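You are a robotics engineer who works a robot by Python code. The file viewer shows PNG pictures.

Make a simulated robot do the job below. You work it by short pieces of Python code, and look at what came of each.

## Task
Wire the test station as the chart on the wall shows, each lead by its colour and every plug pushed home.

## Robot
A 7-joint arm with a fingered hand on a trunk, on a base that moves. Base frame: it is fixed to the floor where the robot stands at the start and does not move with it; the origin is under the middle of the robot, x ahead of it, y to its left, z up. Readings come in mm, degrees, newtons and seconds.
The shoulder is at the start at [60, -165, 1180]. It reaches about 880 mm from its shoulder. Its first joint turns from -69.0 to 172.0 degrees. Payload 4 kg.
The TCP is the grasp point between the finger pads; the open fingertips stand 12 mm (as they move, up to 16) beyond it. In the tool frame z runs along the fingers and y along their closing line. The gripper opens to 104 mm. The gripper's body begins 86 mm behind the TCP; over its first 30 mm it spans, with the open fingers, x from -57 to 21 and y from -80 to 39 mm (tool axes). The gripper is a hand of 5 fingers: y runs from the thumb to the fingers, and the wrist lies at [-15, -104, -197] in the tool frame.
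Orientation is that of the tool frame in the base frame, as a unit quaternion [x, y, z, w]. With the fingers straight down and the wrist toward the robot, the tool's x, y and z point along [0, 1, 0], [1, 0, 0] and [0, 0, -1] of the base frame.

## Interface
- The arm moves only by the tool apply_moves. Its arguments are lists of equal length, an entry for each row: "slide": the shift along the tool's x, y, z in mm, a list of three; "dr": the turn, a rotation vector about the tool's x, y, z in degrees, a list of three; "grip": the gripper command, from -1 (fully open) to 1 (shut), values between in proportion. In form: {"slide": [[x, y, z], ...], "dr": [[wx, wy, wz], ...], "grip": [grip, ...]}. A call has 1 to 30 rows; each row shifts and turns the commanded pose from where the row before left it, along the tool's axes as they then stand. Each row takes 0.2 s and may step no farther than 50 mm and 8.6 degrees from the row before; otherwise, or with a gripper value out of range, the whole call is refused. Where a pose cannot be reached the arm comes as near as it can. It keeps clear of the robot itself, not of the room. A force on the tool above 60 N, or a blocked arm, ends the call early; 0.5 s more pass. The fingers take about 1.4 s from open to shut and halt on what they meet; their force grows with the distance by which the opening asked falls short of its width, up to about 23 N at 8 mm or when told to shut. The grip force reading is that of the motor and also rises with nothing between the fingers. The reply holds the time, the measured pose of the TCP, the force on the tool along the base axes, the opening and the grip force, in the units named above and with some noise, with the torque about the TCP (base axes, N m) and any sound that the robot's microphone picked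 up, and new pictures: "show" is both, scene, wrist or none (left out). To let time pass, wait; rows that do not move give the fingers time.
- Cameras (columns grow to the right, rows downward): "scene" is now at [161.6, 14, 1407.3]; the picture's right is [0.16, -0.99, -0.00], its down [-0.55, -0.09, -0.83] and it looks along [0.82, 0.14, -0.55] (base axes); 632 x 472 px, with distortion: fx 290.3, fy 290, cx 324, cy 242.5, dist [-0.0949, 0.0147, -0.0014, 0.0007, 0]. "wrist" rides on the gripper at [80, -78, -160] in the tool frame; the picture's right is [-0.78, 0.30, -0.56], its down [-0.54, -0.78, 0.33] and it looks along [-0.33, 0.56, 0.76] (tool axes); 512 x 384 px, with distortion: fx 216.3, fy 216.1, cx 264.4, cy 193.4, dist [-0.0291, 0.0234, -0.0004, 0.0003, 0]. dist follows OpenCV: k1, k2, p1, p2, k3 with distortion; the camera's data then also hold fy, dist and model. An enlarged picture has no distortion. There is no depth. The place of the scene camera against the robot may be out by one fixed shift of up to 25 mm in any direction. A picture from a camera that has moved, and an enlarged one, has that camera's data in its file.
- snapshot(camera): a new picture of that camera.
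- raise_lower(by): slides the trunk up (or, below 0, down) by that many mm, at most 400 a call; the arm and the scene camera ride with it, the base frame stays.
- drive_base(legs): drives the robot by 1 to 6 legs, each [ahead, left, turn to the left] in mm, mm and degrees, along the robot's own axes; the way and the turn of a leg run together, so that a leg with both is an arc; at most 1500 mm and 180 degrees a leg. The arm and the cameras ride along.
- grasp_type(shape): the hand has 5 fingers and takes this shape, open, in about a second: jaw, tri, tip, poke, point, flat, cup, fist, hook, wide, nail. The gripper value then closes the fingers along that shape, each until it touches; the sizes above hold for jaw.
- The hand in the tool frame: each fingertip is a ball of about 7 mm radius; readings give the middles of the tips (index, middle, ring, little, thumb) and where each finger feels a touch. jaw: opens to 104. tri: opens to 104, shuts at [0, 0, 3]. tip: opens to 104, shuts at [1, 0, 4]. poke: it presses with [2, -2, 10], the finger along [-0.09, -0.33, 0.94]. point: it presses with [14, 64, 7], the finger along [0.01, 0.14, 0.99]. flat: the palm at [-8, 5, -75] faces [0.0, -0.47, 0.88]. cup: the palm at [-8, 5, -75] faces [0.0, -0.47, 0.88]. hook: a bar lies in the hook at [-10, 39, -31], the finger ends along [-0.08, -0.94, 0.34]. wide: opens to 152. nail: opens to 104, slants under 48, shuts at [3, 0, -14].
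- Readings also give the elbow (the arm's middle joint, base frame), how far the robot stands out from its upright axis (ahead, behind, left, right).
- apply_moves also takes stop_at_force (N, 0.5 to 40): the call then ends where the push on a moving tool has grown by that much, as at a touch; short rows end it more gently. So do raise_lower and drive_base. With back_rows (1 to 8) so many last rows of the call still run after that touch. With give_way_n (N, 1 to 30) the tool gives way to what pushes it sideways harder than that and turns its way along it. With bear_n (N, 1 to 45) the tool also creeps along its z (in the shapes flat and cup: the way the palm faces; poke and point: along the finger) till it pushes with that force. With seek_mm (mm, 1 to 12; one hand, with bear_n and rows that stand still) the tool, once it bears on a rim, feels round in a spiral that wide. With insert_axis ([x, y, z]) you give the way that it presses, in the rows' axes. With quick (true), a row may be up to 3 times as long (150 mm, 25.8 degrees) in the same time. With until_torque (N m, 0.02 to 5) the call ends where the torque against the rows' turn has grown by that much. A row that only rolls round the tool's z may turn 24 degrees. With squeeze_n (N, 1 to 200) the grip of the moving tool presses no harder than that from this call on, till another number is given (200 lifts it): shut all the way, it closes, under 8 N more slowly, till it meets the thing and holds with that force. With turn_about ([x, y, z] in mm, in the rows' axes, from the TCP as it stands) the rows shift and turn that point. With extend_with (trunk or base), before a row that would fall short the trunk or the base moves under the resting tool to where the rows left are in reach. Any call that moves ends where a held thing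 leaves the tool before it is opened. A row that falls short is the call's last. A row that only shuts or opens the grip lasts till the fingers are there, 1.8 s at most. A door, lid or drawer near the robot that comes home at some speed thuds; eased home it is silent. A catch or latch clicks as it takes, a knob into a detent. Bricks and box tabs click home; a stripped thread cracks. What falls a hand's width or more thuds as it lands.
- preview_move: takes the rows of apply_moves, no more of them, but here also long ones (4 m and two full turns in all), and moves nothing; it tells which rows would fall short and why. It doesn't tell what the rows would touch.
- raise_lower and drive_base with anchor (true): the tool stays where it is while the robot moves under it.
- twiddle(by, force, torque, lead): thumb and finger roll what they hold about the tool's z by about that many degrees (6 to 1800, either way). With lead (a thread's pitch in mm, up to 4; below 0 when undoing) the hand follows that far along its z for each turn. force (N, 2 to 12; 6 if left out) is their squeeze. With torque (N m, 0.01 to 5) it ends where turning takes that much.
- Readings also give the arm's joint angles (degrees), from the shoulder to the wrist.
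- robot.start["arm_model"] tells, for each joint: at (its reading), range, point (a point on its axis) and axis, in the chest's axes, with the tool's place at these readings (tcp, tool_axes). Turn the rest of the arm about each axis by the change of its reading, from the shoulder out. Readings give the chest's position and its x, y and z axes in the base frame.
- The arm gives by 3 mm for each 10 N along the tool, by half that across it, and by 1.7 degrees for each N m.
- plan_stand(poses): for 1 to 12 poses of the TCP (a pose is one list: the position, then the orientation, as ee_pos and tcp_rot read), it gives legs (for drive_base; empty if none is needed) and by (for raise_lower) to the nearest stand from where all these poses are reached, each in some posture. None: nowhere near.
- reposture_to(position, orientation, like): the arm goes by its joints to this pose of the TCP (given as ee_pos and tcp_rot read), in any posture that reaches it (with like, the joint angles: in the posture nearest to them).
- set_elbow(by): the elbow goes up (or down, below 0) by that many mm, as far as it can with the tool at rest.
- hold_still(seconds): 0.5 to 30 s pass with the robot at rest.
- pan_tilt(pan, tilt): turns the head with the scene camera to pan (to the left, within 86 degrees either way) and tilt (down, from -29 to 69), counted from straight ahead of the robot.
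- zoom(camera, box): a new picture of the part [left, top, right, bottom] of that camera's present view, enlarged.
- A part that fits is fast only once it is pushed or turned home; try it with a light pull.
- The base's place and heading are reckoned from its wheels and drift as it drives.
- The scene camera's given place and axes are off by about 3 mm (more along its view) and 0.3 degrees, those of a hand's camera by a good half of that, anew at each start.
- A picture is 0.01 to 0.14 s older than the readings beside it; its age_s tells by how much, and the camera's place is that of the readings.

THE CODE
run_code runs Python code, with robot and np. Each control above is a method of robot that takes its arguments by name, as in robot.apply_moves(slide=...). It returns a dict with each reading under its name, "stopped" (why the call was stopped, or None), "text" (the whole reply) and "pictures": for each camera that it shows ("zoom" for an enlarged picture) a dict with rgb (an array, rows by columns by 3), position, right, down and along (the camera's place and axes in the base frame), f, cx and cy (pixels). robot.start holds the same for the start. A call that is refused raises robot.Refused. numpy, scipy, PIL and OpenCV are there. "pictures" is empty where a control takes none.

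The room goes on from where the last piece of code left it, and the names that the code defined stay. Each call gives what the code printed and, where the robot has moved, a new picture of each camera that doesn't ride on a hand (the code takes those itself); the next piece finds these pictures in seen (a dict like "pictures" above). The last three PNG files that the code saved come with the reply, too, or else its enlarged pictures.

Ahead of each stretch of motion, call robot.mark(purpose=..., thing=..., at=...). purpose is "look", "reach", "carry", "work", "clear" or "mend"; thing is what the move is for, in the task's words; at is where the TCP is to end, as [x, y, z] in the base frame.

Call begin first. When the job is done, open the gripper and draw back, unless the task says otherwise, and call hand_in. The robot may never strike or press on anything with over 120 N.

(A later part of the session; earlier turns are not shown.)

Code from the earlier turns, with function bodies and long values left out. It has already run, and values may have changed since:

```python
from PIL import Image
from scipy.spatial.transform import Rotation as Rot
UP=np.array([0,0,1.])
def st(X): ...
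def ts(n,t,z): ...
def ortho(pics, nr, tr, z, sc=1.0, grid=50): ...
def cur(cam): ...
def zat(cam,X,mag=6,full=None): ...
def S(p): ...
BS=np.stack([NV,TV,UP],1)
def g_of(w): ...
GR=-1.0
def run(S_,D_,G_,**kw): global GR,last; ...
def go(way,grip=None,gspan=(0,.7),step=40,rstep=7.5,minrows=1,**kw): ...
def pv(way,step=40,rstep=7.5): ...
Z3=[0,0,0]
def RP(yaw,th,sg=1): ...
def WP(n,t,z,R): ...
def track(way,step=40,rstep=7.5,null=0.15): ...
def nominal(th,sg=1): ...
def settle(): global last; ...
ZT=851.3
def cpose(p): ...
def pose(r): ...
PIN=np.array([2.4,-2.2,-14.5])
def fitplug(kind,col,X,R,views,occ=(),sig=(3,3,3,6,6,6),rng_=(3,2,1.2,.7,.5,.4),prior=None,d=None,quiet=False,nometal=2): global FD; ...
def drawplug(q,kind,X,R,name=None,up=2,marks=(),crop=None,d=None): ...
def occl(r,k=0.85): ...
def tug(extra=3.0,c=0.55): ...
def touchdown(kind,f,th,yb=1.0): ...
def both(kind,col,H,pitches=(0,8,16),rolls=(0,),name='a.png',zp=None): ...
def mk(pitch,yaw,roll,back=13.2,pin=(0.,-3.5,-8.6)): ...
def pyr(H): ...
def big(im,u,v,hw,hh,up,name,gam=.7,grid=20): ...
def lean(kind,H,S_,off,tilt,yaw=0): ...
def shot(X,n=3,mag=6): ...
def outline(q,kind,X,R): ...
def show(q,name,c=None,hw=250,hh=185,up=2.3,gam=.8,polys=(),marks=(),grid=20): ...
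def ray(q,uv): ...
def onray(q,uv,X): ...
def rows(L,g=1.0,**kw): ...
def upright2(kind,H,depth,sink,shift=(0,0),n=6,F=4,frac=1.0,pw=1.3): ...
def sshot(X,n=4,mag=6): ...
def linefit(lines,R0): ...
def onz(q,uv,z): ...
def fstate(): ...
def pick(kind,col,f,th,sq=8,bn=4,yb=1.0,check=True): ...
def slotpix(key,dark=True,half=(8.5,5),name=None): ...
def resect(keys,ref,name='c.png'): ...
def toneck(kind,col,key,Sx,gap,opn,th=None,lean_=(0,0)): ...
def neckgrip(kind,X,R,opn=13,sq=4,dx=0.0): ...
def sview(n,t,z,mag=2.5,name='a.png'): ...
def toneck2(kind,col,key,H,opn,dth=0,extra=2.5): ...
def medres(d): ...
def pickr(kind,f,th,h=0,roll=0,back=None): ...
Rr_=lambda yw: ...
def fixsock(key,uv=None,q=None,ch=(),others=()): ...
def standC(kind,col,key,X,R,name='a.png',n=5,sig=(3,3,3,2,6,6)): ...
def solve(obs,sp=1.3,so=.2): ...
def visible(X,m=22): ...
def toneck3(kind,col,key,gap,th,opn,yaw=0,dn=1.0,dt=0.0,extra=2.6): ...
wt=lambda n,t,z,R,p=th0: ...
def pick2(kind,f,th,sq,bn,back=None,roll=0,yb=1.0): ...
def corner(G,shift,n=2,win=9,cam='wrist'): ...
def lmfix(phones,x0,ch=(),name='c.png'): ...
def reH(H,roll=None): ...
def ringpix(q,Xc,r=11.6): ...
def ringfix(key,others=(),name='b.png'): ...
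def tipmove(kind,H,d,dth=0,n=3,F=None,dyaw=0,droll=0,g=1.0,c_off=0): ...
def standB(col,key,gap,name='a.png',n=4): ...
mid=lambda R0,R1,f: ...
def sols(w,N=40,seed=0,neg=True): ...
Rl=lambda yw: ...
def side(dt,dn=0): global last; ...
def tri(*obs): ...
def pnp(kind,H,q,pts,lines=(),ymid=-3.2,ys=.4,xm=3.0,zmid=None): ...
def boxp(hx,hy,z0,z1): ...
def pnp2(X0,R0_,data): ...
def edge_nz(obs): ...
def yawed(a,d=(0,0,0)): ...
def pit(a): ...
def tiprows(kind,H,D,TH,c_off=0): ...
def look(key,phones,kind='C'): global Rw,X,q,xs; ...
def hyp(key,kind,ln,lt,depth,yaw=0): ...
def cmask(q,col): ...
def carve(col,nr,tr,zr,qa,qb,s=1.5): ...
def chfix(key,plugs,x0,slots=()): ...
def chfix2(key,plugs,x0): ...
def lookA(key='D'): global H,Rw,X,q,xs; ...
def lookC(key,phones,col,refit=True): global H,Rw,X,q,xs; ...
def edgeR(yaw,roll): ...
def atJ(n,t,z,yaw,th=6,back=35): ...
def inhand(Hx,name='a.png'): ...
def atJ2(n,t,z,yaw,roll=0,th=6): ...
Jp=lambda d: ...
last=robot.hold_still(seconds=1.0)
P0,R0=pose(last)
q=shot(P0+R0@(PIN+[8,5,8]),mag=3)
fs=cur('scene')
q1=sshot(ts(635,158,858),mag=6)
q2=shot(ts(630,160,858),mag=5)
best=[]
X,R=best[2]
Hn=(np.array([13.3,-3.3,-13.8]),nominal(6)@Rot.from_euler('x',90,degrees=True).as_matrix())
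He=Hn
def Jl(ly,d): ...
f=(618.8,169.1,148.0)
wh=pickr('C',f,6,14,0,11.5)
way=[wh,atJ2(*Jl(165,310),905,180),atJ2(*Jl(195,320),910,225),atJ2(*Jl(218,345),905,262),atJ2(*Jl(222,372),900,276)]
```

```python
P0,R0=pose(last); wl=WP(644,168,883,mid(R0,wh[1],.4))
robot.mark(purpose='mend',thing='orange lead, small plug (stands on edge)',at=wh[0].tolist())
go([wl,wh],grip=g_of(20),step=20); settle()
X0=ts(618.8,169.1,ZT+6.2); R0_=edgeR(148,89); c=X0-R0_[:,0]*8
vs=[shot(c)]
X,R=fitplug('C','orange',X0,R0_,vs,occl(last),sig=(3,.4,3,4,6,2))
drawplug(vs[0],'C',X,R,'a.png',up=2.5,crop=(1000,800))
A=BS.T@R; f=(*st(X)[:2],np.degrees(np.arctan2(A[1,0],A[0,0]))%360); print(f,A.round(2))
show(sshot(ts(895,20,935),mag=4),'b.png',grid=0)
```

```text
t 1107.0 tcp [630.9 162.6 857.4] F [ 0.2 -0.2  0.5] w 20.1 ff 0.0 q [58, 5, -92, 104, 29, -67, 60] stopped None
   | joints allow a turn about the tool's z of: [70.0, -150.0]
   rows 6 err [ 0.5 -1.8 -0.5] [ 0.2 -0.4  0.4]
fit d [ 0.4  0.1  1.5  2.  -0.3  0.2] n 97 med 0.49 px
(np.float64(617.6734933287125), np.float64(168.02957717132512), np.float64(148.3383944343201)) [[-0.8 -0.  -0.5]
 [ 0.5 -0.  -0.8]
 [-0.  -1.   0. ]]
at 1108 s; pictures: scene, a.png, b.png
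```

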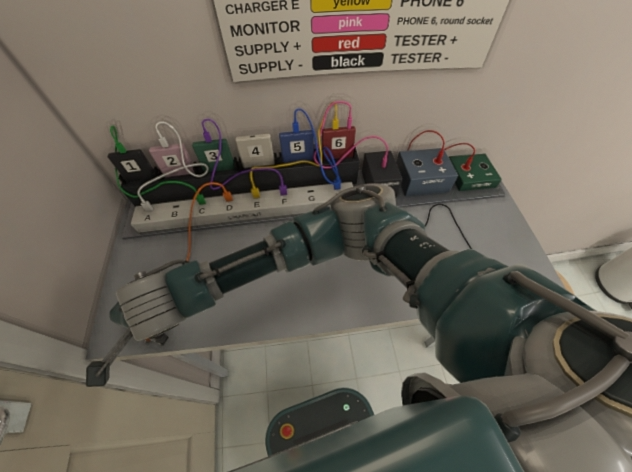

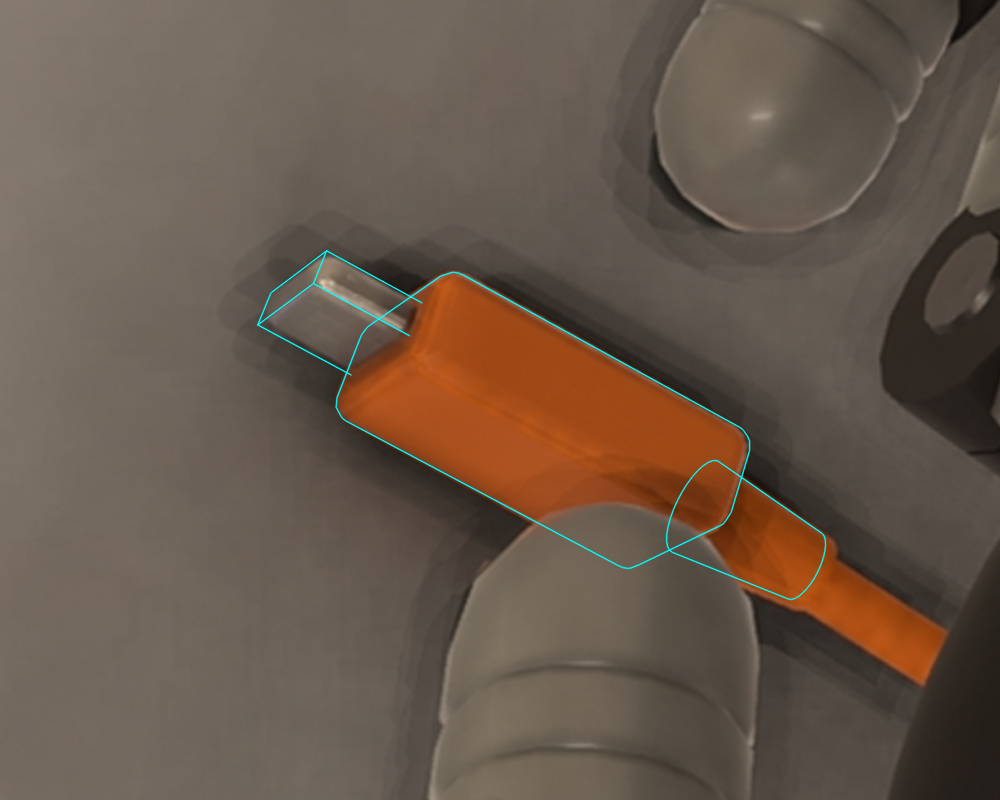

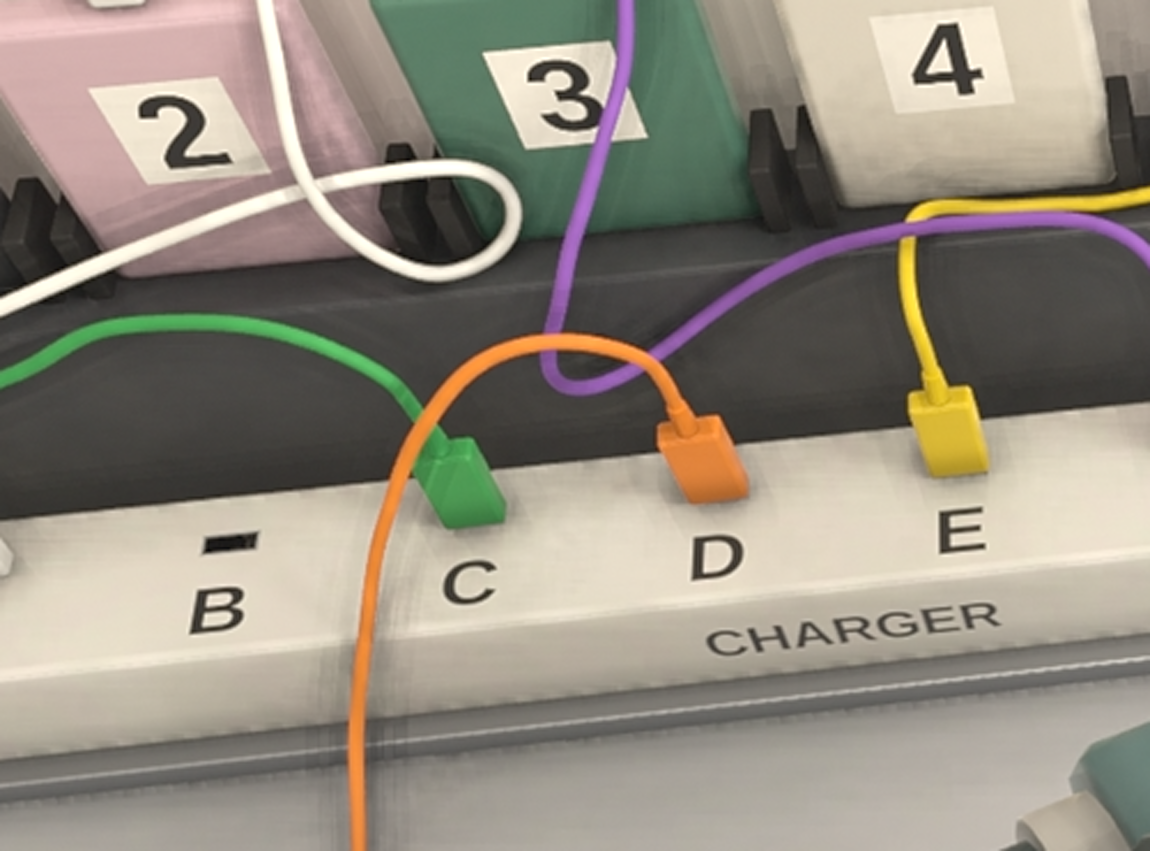

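```python
ok=pick2('C',f,6,7.5,2.3,back=11.5,yb=0)
P0,R0=pose(last)
way=[(P0+UP*14,R0),atJ2(*Jl(165,310),900,180),atJ2(*Jl(195,325),908,225),atJ2(*Jl(216,345),905,258),atJ2(*Jl(222,362),900,274)]
robot.mark(purpose='mend',thing='orange lead: turn its arch forward',at=way[-1][0].tolist())
go(way,step=35); last=robot.hold_still(seconds=1.0); fstate()
He=inhand(He,'a.png'); Jt=He[0]-He[1][:,0]*46.3
show(sshot(ts(860,-30,925),mag=3),'b.png',grid=0)
```

```text
t 1108.1 tcp [629.4 164.7 850.7] F [0.1 0.2 0. ] w 20.1 ff 0.1 q [57, 5, -93, 103, 29, -66, 60] stopped None
   | joints allow a turn about the tool's z of: [100.0, -150.0]
   rows 1 err [0.  1.3 1.7] [ 0.   0.2 -0.5]
t 1109.9 tcp [629.1 163.4 841.8] F [-0.1 -0.3  1.4] w 20.0 ff 0.1 q [56, 5, -94, 103, 28, -65, 60] stopped stopped in row 6: the force on the tool changed by as much as was asked; the commanded pose now lies on the row's line, as far along as the tool got
   | touch: [[2.2, 16.8, -7.3], -, -, -, -]
   | joints allow a turn about the tool's z of: [100.0, -140.0]
   | stopped in row 6: the force on the tool changed by as much as was asked; the commanded pose now lies on the row's line, as far along as the tool got
touch after descent [[2.2, 16.8, -7.3], None, None, None, None] pin [627.3 162.  856.4]
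t 1112.3 tcp [629.6 164.5 841.7] F [ 0.3 -0.9  3.2] w 3.6 ff 7.5 q [56, 5, -94, 102, 28, -65, 60] stopped None
   | mean force: [0.45, -0.09, 2.97]
   | touch: [[2.9, 3.1, -9.8], -, -, -, [1.5, -5.3, -12.6]]
   | joints allow a turn about the tool's z of: [100.0, -140.0]
['mean force: [0.45, -0.09, 2.97]'] touch [[2.9, 3.1, -9.8], [1.5, -5.3, -12.6]] tips [3.8, 7.5, -13.7] [3.7, -12.6, -15.6] w 3.6 ff 7.5
t 1116.9 tcp [ 640.9 -273.3  887.1] F [-0.1  0.1  0.1] w 1.9 ff 7.3 q [83, 56, -110, 120, 107, -86, -108] stopped None
   | touch: [[2.2, 1.0, -11.6], -, -, -, [1.8, -6.2, -13.5]]
   | joints allow a turn about the tool's z of: [110.0, -120.0]
   rows 18 err [-1.2 -0.4  2.3] [-0.3 -0.  -0.2]
['mean force: [0.19, -0.03, -0.17]'] touch [[3.7, 0.9, -13.5], [2.0, -5.3, -15.0]] tips [4.0, 5.8, -13.6] [3.0, -11.4, -14.6] w 1.6 ff 7.4
fit d [ 0.1  2.2  1.2  2.9 -1.8 -0.7] n 70 med 0.56 px
front [ 646.2 -284.6  900.1] yaw 275.6 pitch 1.0 J [ 641.6 -238.5  899.3]
at 1118 s; pictures: scene, a.png, b.png
```

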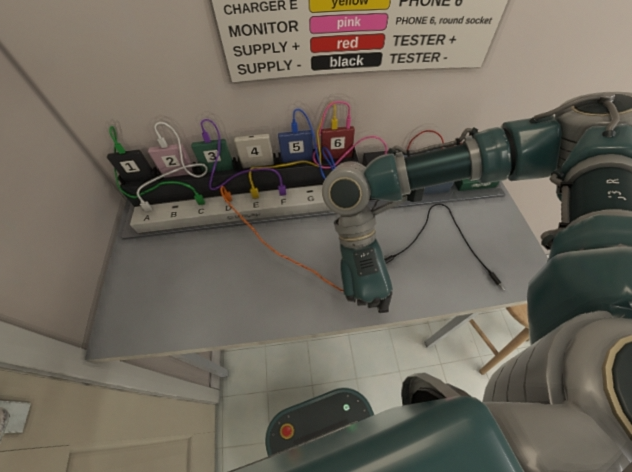

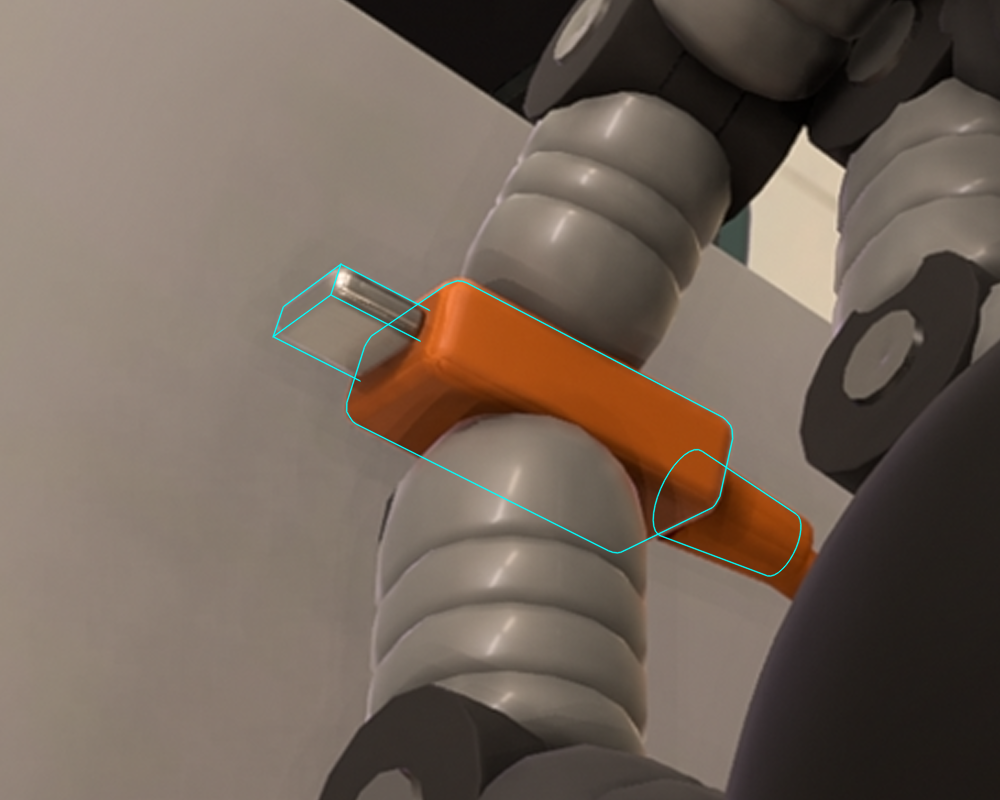

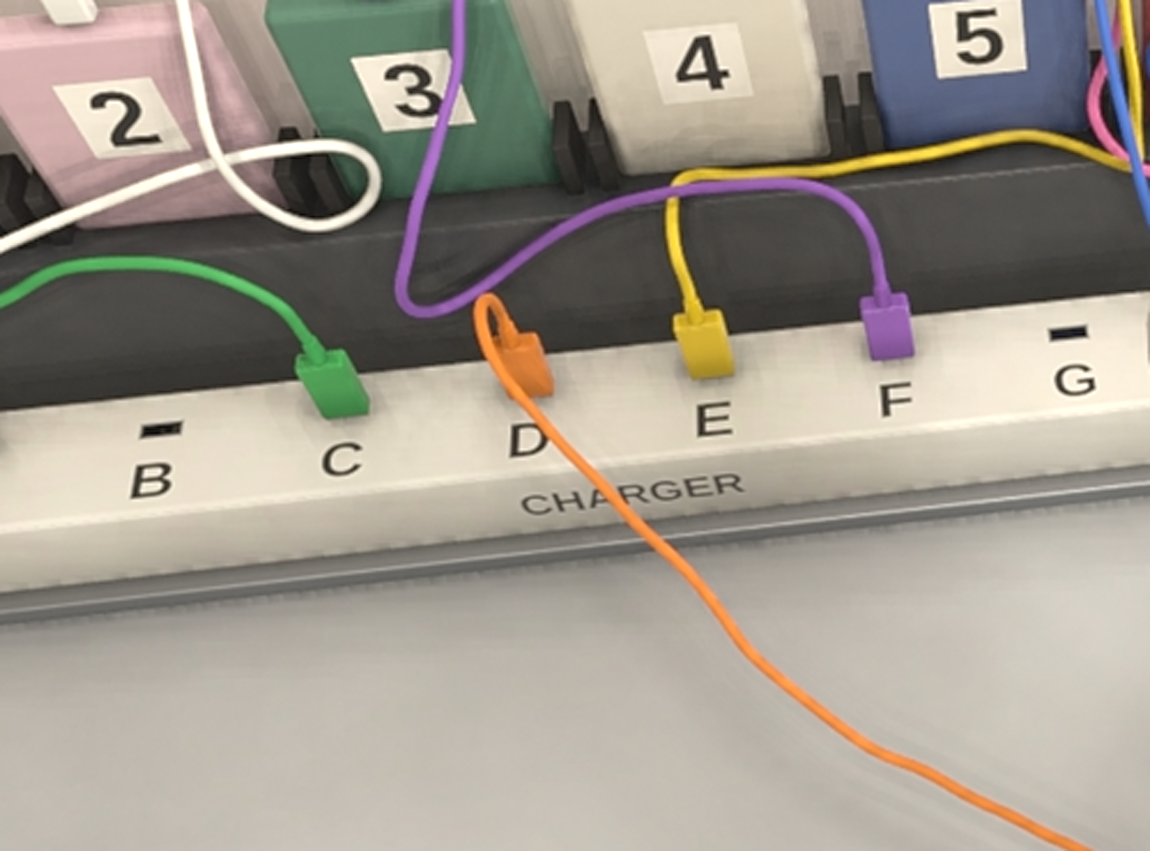

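```python
u=np.array([np.cos(np.radians(222)),np.sin(np.radians(222)),0])
rows([u*4]*2+[u*2.3]*4,stop_at_force=1.6); last=robot.hold_still(seconds=1.0); fstate()
P0,R0=pose(last); J=st(P0+R0@Jt); print('J',J,np.hypot(J[0]-912,J[1]-4))
show(sshot(ts(800,-100,915),mag=2.2),'b.png',grid=0)
```

```text
t 1119.7 tcp [ 627.5 -285.6  885.4] F [0.7 0.6 1. ] w 1.6 ff 7.1 q [83, 58, -111, 123, 106, -86, -108] stopped None
   | touch: [[3.4, 0.5, -13.3], -, -, -, [3.5, -5.4, -14.2]]
   | joints allow a turn about the tool's z of: [110.0, -110.0]
['mean force: [0.18, 0.28, -0.01]'] touch [[4.3, 0.8, -14.1], [3.3, -5.7, -14.5]] tips [4.0, 5.8, -13.6] [3.0, -11.4, -14.6] w 1.6 ff 7.4
J [ 628.4 -250.9  897.7] 381.3130783919359
at 1121 s; pictures: scene, b.png
```

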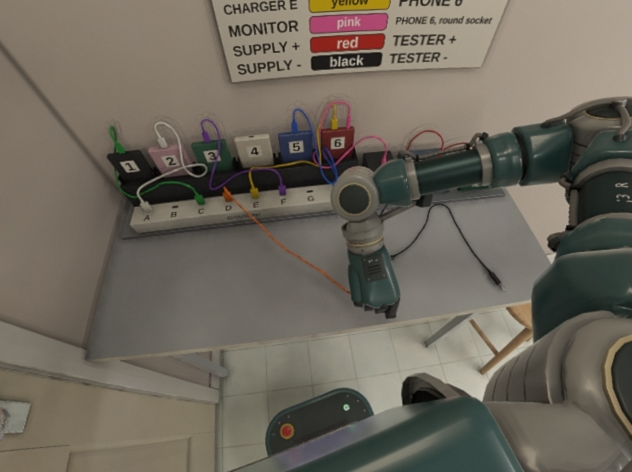

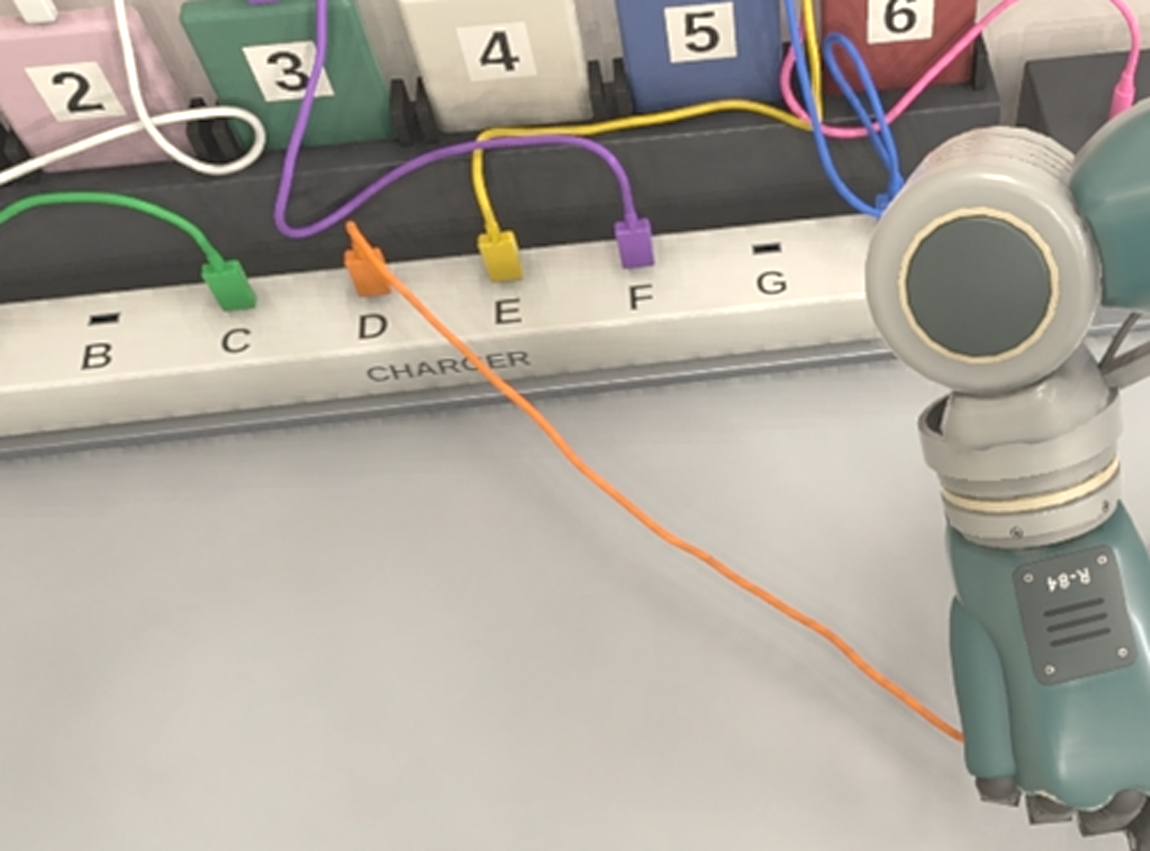

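```python
Rr=RP(217,5)@Rot.from_euler('x',-14,degrees=True).as_matrix(); w=WP(655,-197,ZT+7.3+8,Rr)
w1=atJ2(*Jl(221,345),893,258,-3)
pv([w1,w])
robot.mark(purpose='mend',thing='orange lead, small plug: lay it flat',at=w[0].tolist())
go([w1,w],step=16)
rows([(0,0,-1.6)]*7,stop_at_force=2.0); fstate(); P0,R0=pose(last); print('pin',st(P0+R0@PIN))
y=BS.T@R0[:,1]; y[2]=0
rows([(0,0,1.5),-y*3+[0,0,5],-y*2+[0,0,7]],g=g_of(21)); settle()
P0,R0=pose(last)
q=shot(ts(655,-197,855),mag=3); show(q,'a.png',grid=0)
show(sshot(ts(760,-120,870),mag=2.2),'b.png',grid=0)
```

```text
9 rows: every row is in reach
fingertips at the last pose, as now bent (base frame): [[678.0, -2.0, 869.0], [702.0, 0.0, 910.0], [716.0, 11.0, 914.0], [725.0, 20.0, 917.0], [691.0, -11.0, 866.0]]
t 1122.9 tcp [ 654.1 -191.4  853.3] F [0.3 0.4 0.1] w 2.1 ff 7.7 q [70, 62, -104, 111, 127, -54, -89] stopped None
   | touch: [[4.1, 1.0, -13.6], -, -, -, [4.6, -5.6, -14.4]]
   | joints allow a turn about the tool's z of: [40.0, -140.0]
   rows 9 err [1.6 0.4 0.4] [0.  0.1 0. ]
t 1124.9 tcp [ 654.  -191.8  844.7] F [-0.3  0.1  1. ] w 2.1 ff 7.4 q [69, 61, -104, 110, 127, -54, -90] stopped stopped in row 7: the force on the tool changed by as much as was asked; the commanded pose now lies on the row's line, as far along as the tool got
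   | touch: [[4.0, 1.2, -14.2], -, -, -, [3.5, -5.6, -14.5]]
   | joints allow a turn about the tool's z of: [40.0, -140.0]
   | stopped in row 7: the force on the tool changed by as much as was asked; the commanded pose now lies on the row's line, as far along as the tool got
[] touch [[4.0, 1.2, -14.2], [3.5, -5.6, -14.5]] tips [4.8, 4.9, -13.9] [2.9, -11.4, -14.7] w 2.1 ff 7.4
pin [ 656.5 -197.   858.4]
t 1126.0 tcp [ 655.1 -193.3  861.3] F [ 0.3 -0.3 -0.1] w 16.7 ff 0.1 q [70, 62, -104, 111, 127, -55, -89] stopped None
   | joints allow a turn about the tool's z of: [50.0, -140.0]
at 1126 s; pictures: scene, a.png, b.png
```

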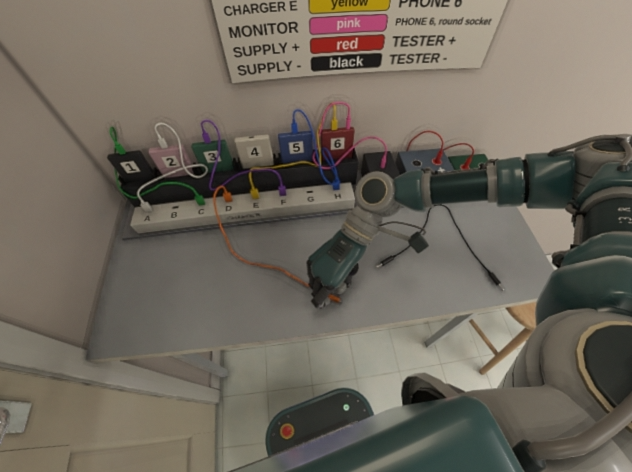

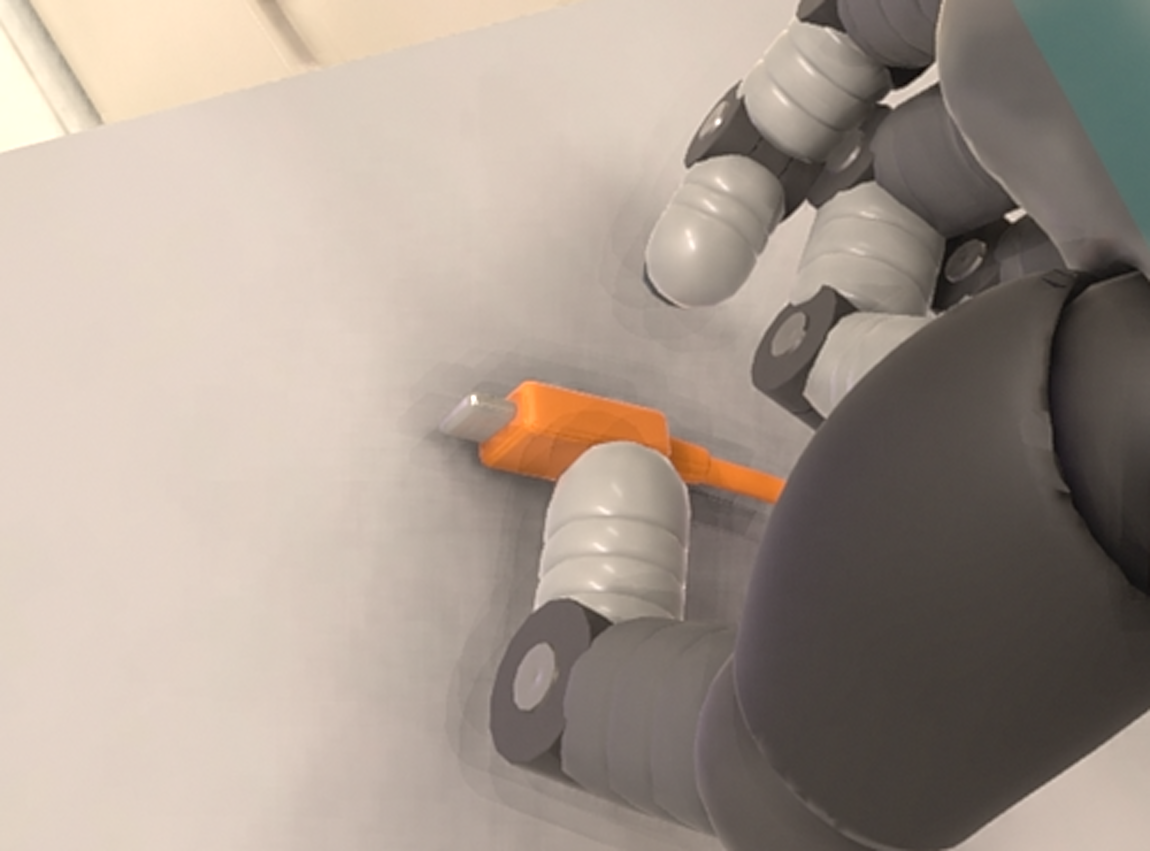

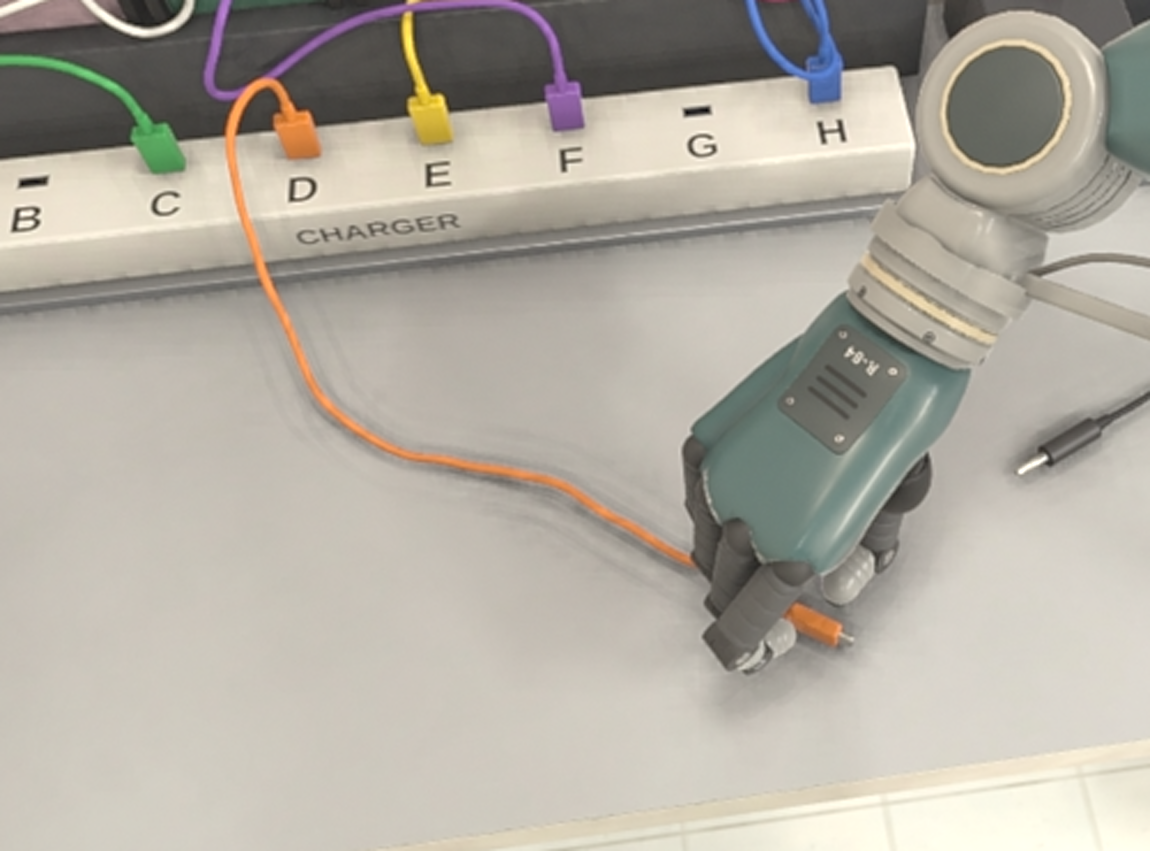

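```python
q1=sshot(ts(650,-200,858),mag=6); q2=shot(ts(650,-200,858),mag=6)
X0=ts(645,-210,ZT+6.2); R0_=edgeR(232,90)
for vs in ([q1,q2],[q2]):
    X,R=fitplug('C','orange',X0,R0_,vs,occl(last),sig=(5,.5,5,8,10,3),rng_=(6,4,3,2,1.2,.7,.5,.4))
    A=BS.T@R; print(st(X),'yaw %.1f pitch %.1f'%(np.degrees(np.arctan2(A[1,0],A[0,0]))%360,np.degrees(np.arcsin(A[2,0]))),'roll %.1f'%np.degrees(np.arctan2(-A[2,1],-A[2,2]))); X0,R0_=X,R
Image.fromarray(np.hstack([drawplug(q,'C',X,R,up=2.2,crop=(640,640)) for q in (q1,q2)])).save('a.png')
P0,R0=pose(last); print([st(P0+R0@np.array(last['fingertips'][i])) for i in (0,4)],last['fingertips'],last['gripper_width'])
```

```text
fit d [-3.3 -0.8  4.5 -0.  -2.9 -1.7] n 170 med 0.62 px
[ 650.5 -210.2  858.3] yaw 234.9 pitch 1.7 roll 89.9
fit d [-0.  -0.2  0.1  1.7 -0.3 -0.9] n 81 med 0.53 px
[ 650.6 -210.2  858.5] yaw 235.2 pitch 2.6 roll 91.6
[array([ 645. , -183.1,  878.9]), array([ 666.4, -212.7,  871.2])] [[3.3, 18.2, -13.5], [-8.2, -3.8, -48.8], [-24.8, -7.4, -55.7], [-35.4, -7.6, -63.7], [3.5, -19.1, -15.0]] 20.9
at 1126 s; pictures: a.png
```

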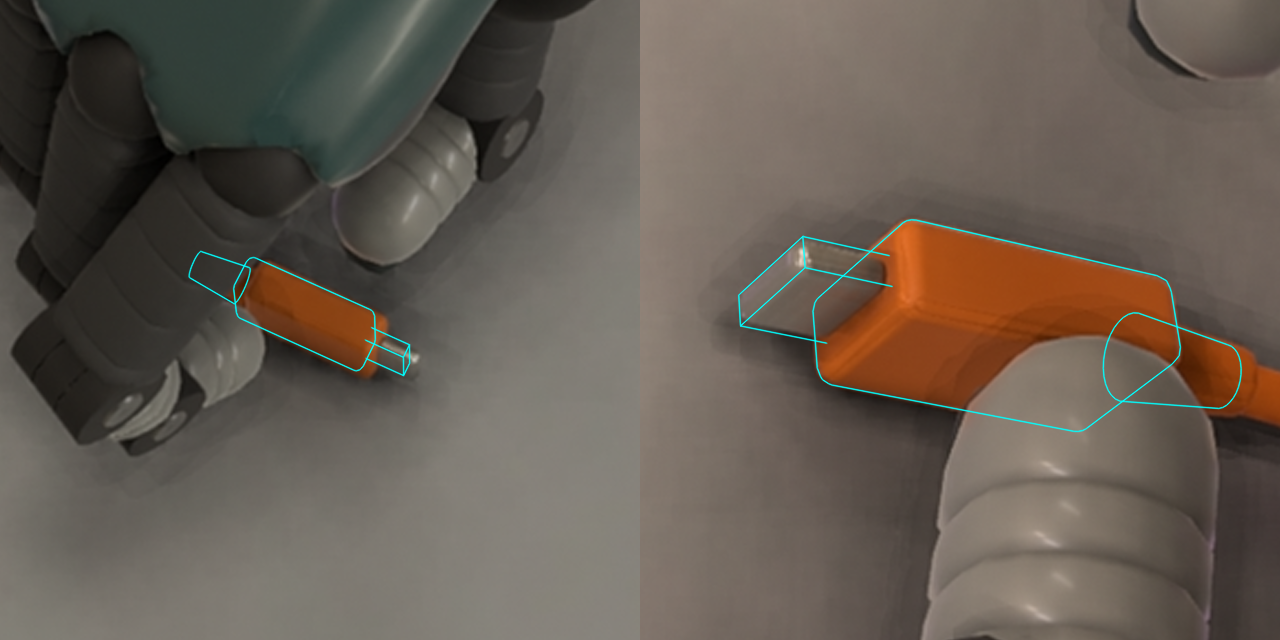

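```python
yw=235.; a_=np.array([np.cos(np.radians(yw)),np.sin(np.radians(yw)),0]); pdir=np.array([np.cos(np.radians(yw+90)),np.sin(np.radians(yw+90)),0])
cen=np.array([650.2,-210.3,0])-a_*13
Rn=RP(yw,5)@Rot.from_euler('x',3,degrees=True).as_matrix(); tipI=np.array([3.3,18.0,-13.8])
c=cen-pdir*13.0+[0,0,ZT+7+4.5]; w=(ts(*c)-Rn@tipI,Rn)
robot.mark(purpose='mend',thing='orange lead, small plug: tip it flat',at=w[0].tolist())
go([w],step=8,rstep=6)
rows([(0,0,-1.5)]*5,g=GR,stop_at_force=1.8); P0,R0=pose(last); cI=st(P0+R0@np.array(last['fingertips'][0])); print('index',cI,'gap',(cen-cI)@pdir-3.25-7)
q=shot(ts(655,-203,857),mag=5); show(q,'a.png',grid=0)
```

```text
t 1128.0 tcp [ 664.7 -202.9  848.3] F [-0.1 -0.3 -0.2] w 20.9 ff 0.0 q [78, 53, -109, 114, 107, -63, -81] stopped None
   | joints allow a turn about the tool's z of: [160.0, -160.0]
   rows 5 err [ 1.1 -1.7 -1.4] [-0.2 -0.3  0.1]
t 1129.3 tcp [ 664.1 -202.4  843.3] F [-0.2  0.4  1.9] w 20.9 ff 0.2 q [77, 53, -109, 114, 107, -62, -81] stopped stopped in row 4: the force on the tool changed by as much as was asked; the commanded pose now lies on the row's line, as far along as the tool got
   | touch: [[2.7, 19.5, -8.0], -, -, -, -]
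   | joints allow a turn about the tool's z of: [160.0, -160.0]
   | stopped in row 4: the force on the tool changed by as much as was asked; the commanded pose now lies on the row's line, as far along as the tool got
index [ 648.  -193.4  856.8] gap 1.2682189734296792
at 1129 s; pictures: scene, a.png
```

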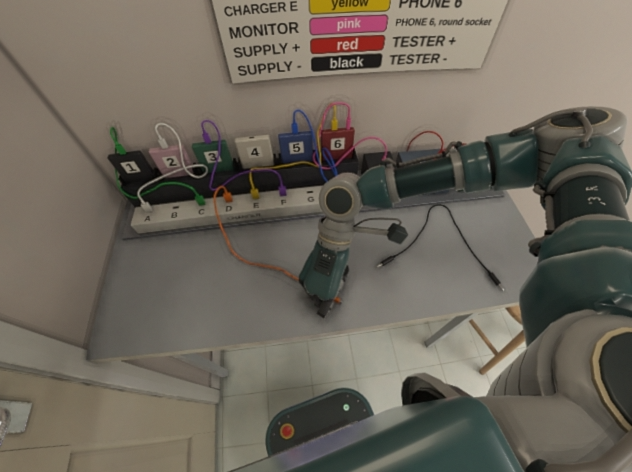

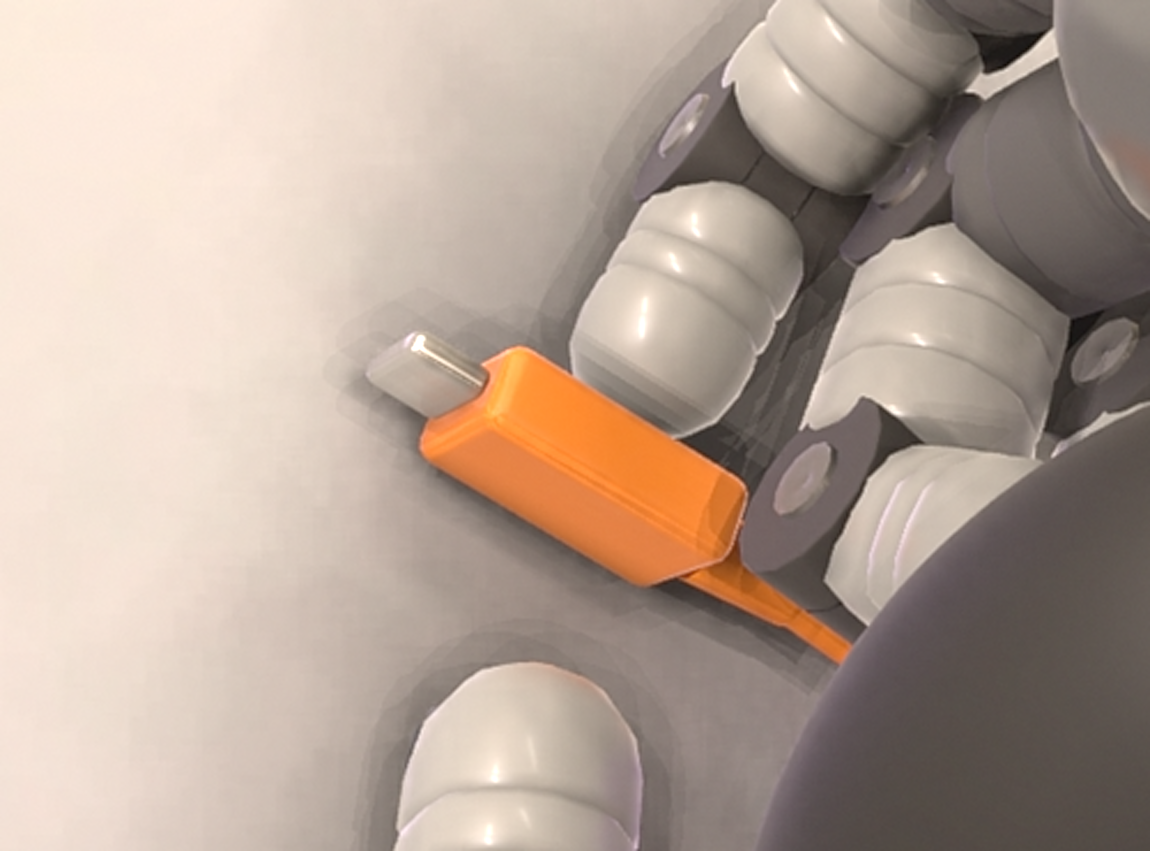

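```python
rows([pdir*1.2+[0,0,2.6]]+[pdir*2.4+[0,0,1.6]]*4,g=GR); settle()
q=shot(ts(655,-203,857),mag=5); show(q,'a.png',grid=0)
P0,R0=pose(last); cI=st(P0+R0@np.array(last['fingertips'][0])); print('index',cI)
```

```text
t 1130.6 tcp [ 673.5 -208.8  853. ] F [-0.1  0.1  0.3] w 20.8 ff 0.1 q [78, 54, -108, 113, 108, -64, -83] stopped None
   | joints allow a turn about the tool's z of: [160.0, -160.0]
index [ 657.5 -200.1  865. ]
at 1131 s; pictures: scene, a.png
```

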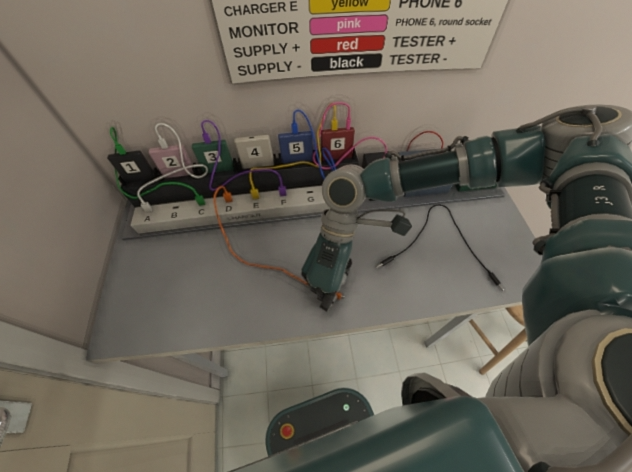

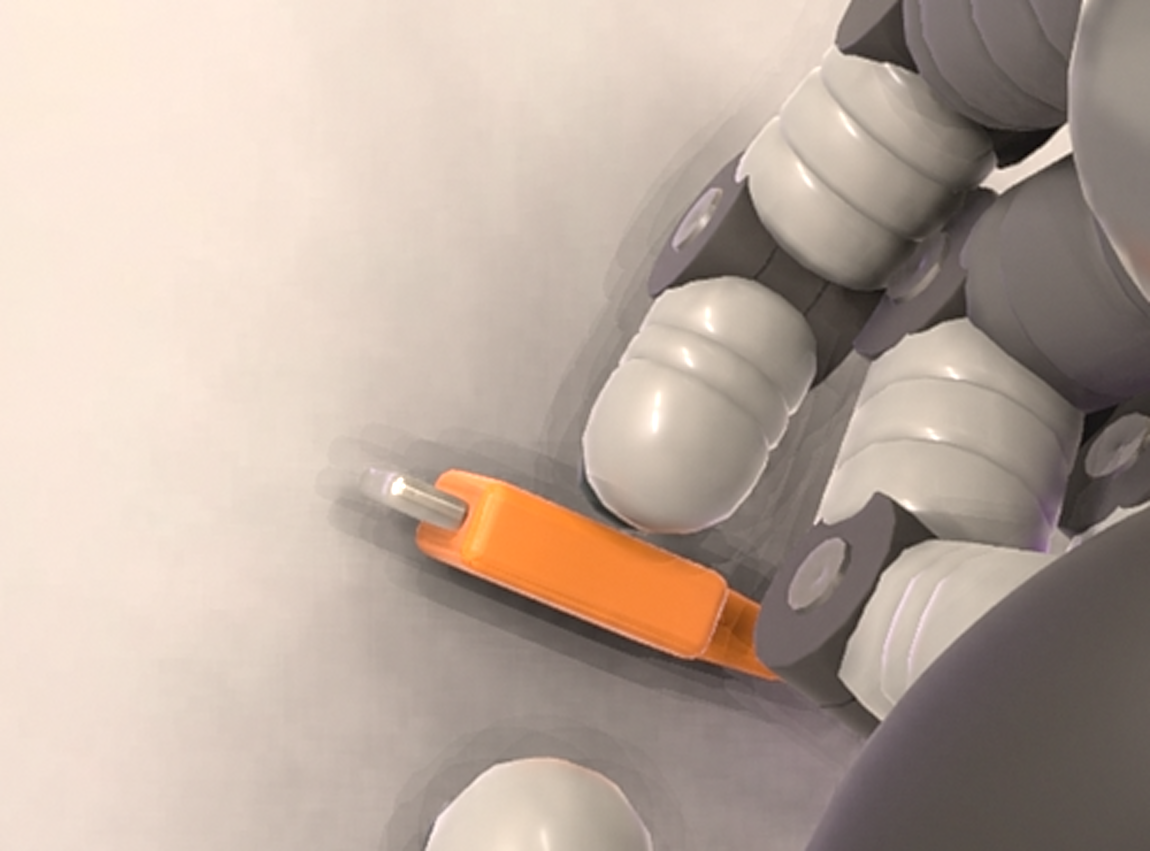

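```python
def fitroll(n,t,yw,rl,z=6.5,name='a.png'):
    X0=ts(n,t,ZT+z); R0_=edgeR(yw,rl); c=X0-R0_[:,0]*8; q2=shot(c)
    def pr(X,R): 
        A=BS.T@R; return np.array([(X[2]-ZT-(abs(A[2,1])*(6.2-1)+abs(A[2,2])*(3.25-1)+1))/.3])
    X,R=fitplug('C','orange',X0,R0_,[q2],occl(last),sig=(5,5,5,15,6,8),rng_=(5,3,2,1.2,.7,.5,.4),prior=pr)
    A=BS.T@R; o=(*st(X),np.degrees(np.arctan2(A[1,0],A[0,0]))%360,np.degrees(np.arcsin(A[2,0])),np.degrees(np.arctan2(-A[2,1],-A[2,2]))); print('n,t,z,yaw,pitch,roll',np.round(o,1))
    drawplug(q2,'C',X,R,name,up=2.2,crop=(1000,760)); return X,R,o
X,R,o=fitroll(657,-215,239,60)
P0,R0=pose(last); d=R.T@(P0+R0@np.array(last['fingertips'][0])-X); print('index centre in plug frame',d)
show(sshot(ts(680,-180,858),mag=5),'b.png',grid=0)
```

```text
fit d [ 0.3 -2.   3.4  2.5 -4.8 13.8] n 99 med 0.44 px
n,t,z,yaw,pitch,roll [ 660.3 -217.3  857.8  236.5  -14.4   62.2]
index centre in plug frame [-14.1   2.2 -12.2]
at 1131 s; pictures: a.png, b.png
```

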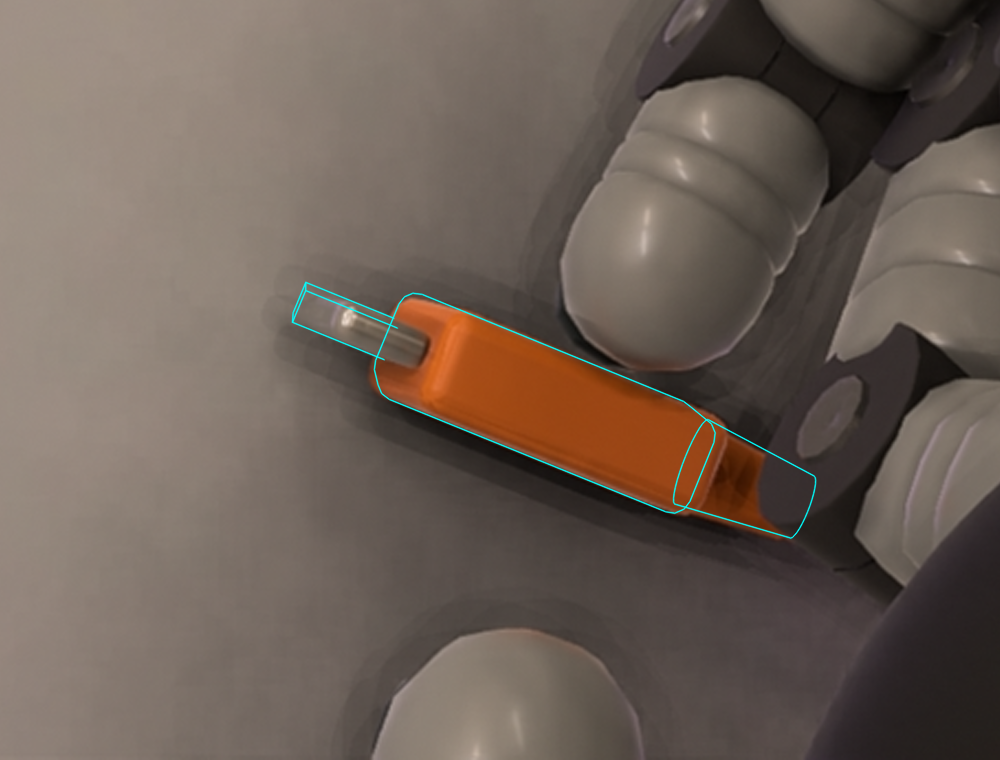

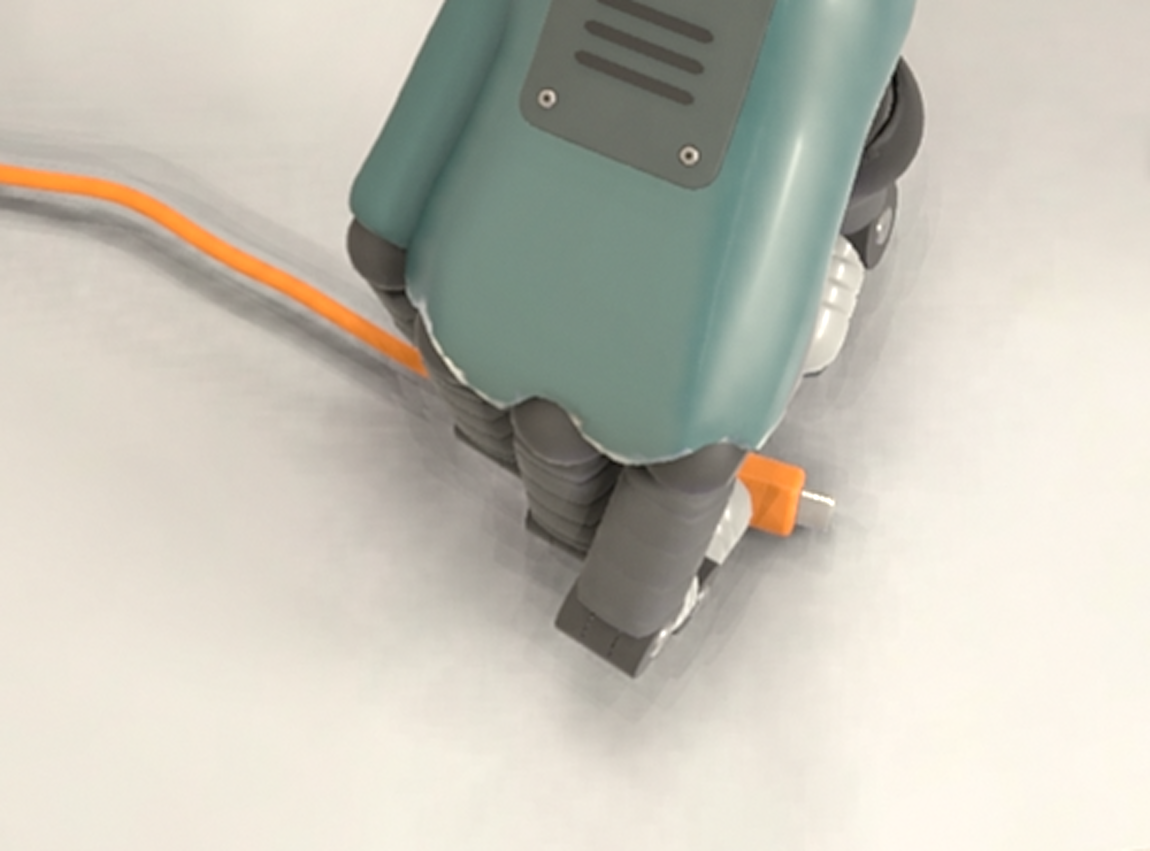

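```python
def fitroll(n,t,yw,rl,z=6.5,name='a.png',scene=False,sp=2.):
    X0=ts(n,t,ZT+z); R0_=edgeR(yw,rl); c=X0-R0_[:,0]*8; vs=[shot(c)]+([sshot(c)] if scene else [])
    def pr(X,R): 
        A=BS.T@R; return np.array([(X[2]-ZT-(abs(A[2,1])*(6.2-1)+abs(A[2,2])*(3.25-1)+1))/.3,A[2,0]*57.3/sp])
    X,R=fitplug('C','orange',X0,R0_,vs,occl(last),sig=(5,5,5,15,6,8),rng_=(5,3,2,1.2,.7,.5,.4),prior=pr)
    A=BS.T@R; o=(*st(X),np.degrees(np.arctan2(A[1,0],A[0,0]))%360,np.degrees(np.arcsin(A[2,0])),np.degrees(np.arctan2(-A[2,1],-A[2,2]))); print('n,t,z,yaw,pitch,roll',np.round(o,1))
    Image.fromarray(np.hstack([drawplug(q,'C',X,R,up=2.2,crop=(640,640)) for q in vs])).save(name); return X,R,o
X,R,o=fitroll(660,-217,239,60,sp=.3)
P0,R0=pose(last); I_=P0+R0@np.array(last['fingertips'][0]); print('index centre in plug frame',R.T@(I_-X),st(I_))
X2,R2,o2=fitroll(660,-217,239,60,scene=True,name='b.png',sp=3)
print(R2.T@(I_-X2))
```

```text
fit d [-1.1 -0.4  0.3  2.4 -3.4 -1.8] n 95 med 0.47 px
n,t,z,yaw,pitch,roll [ 661.  -216.3  858.   242.8   -0.    62.4]
index centre in plug frame [-12.8  -1.3 -12.5] [ 657.5 -200.1  865. ]
fit d [-1.2  1.5  0.5  1.8 -3.4  1.3] n 152 med 0.51 px
n,t,z,yaw,pitch,roll [ 660.3 -215.8  856.2  241.4   -2.8   61.8]
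[-12.8  -2.5 -12.6]
at 1131 s; pictures: a.png, b.png
```

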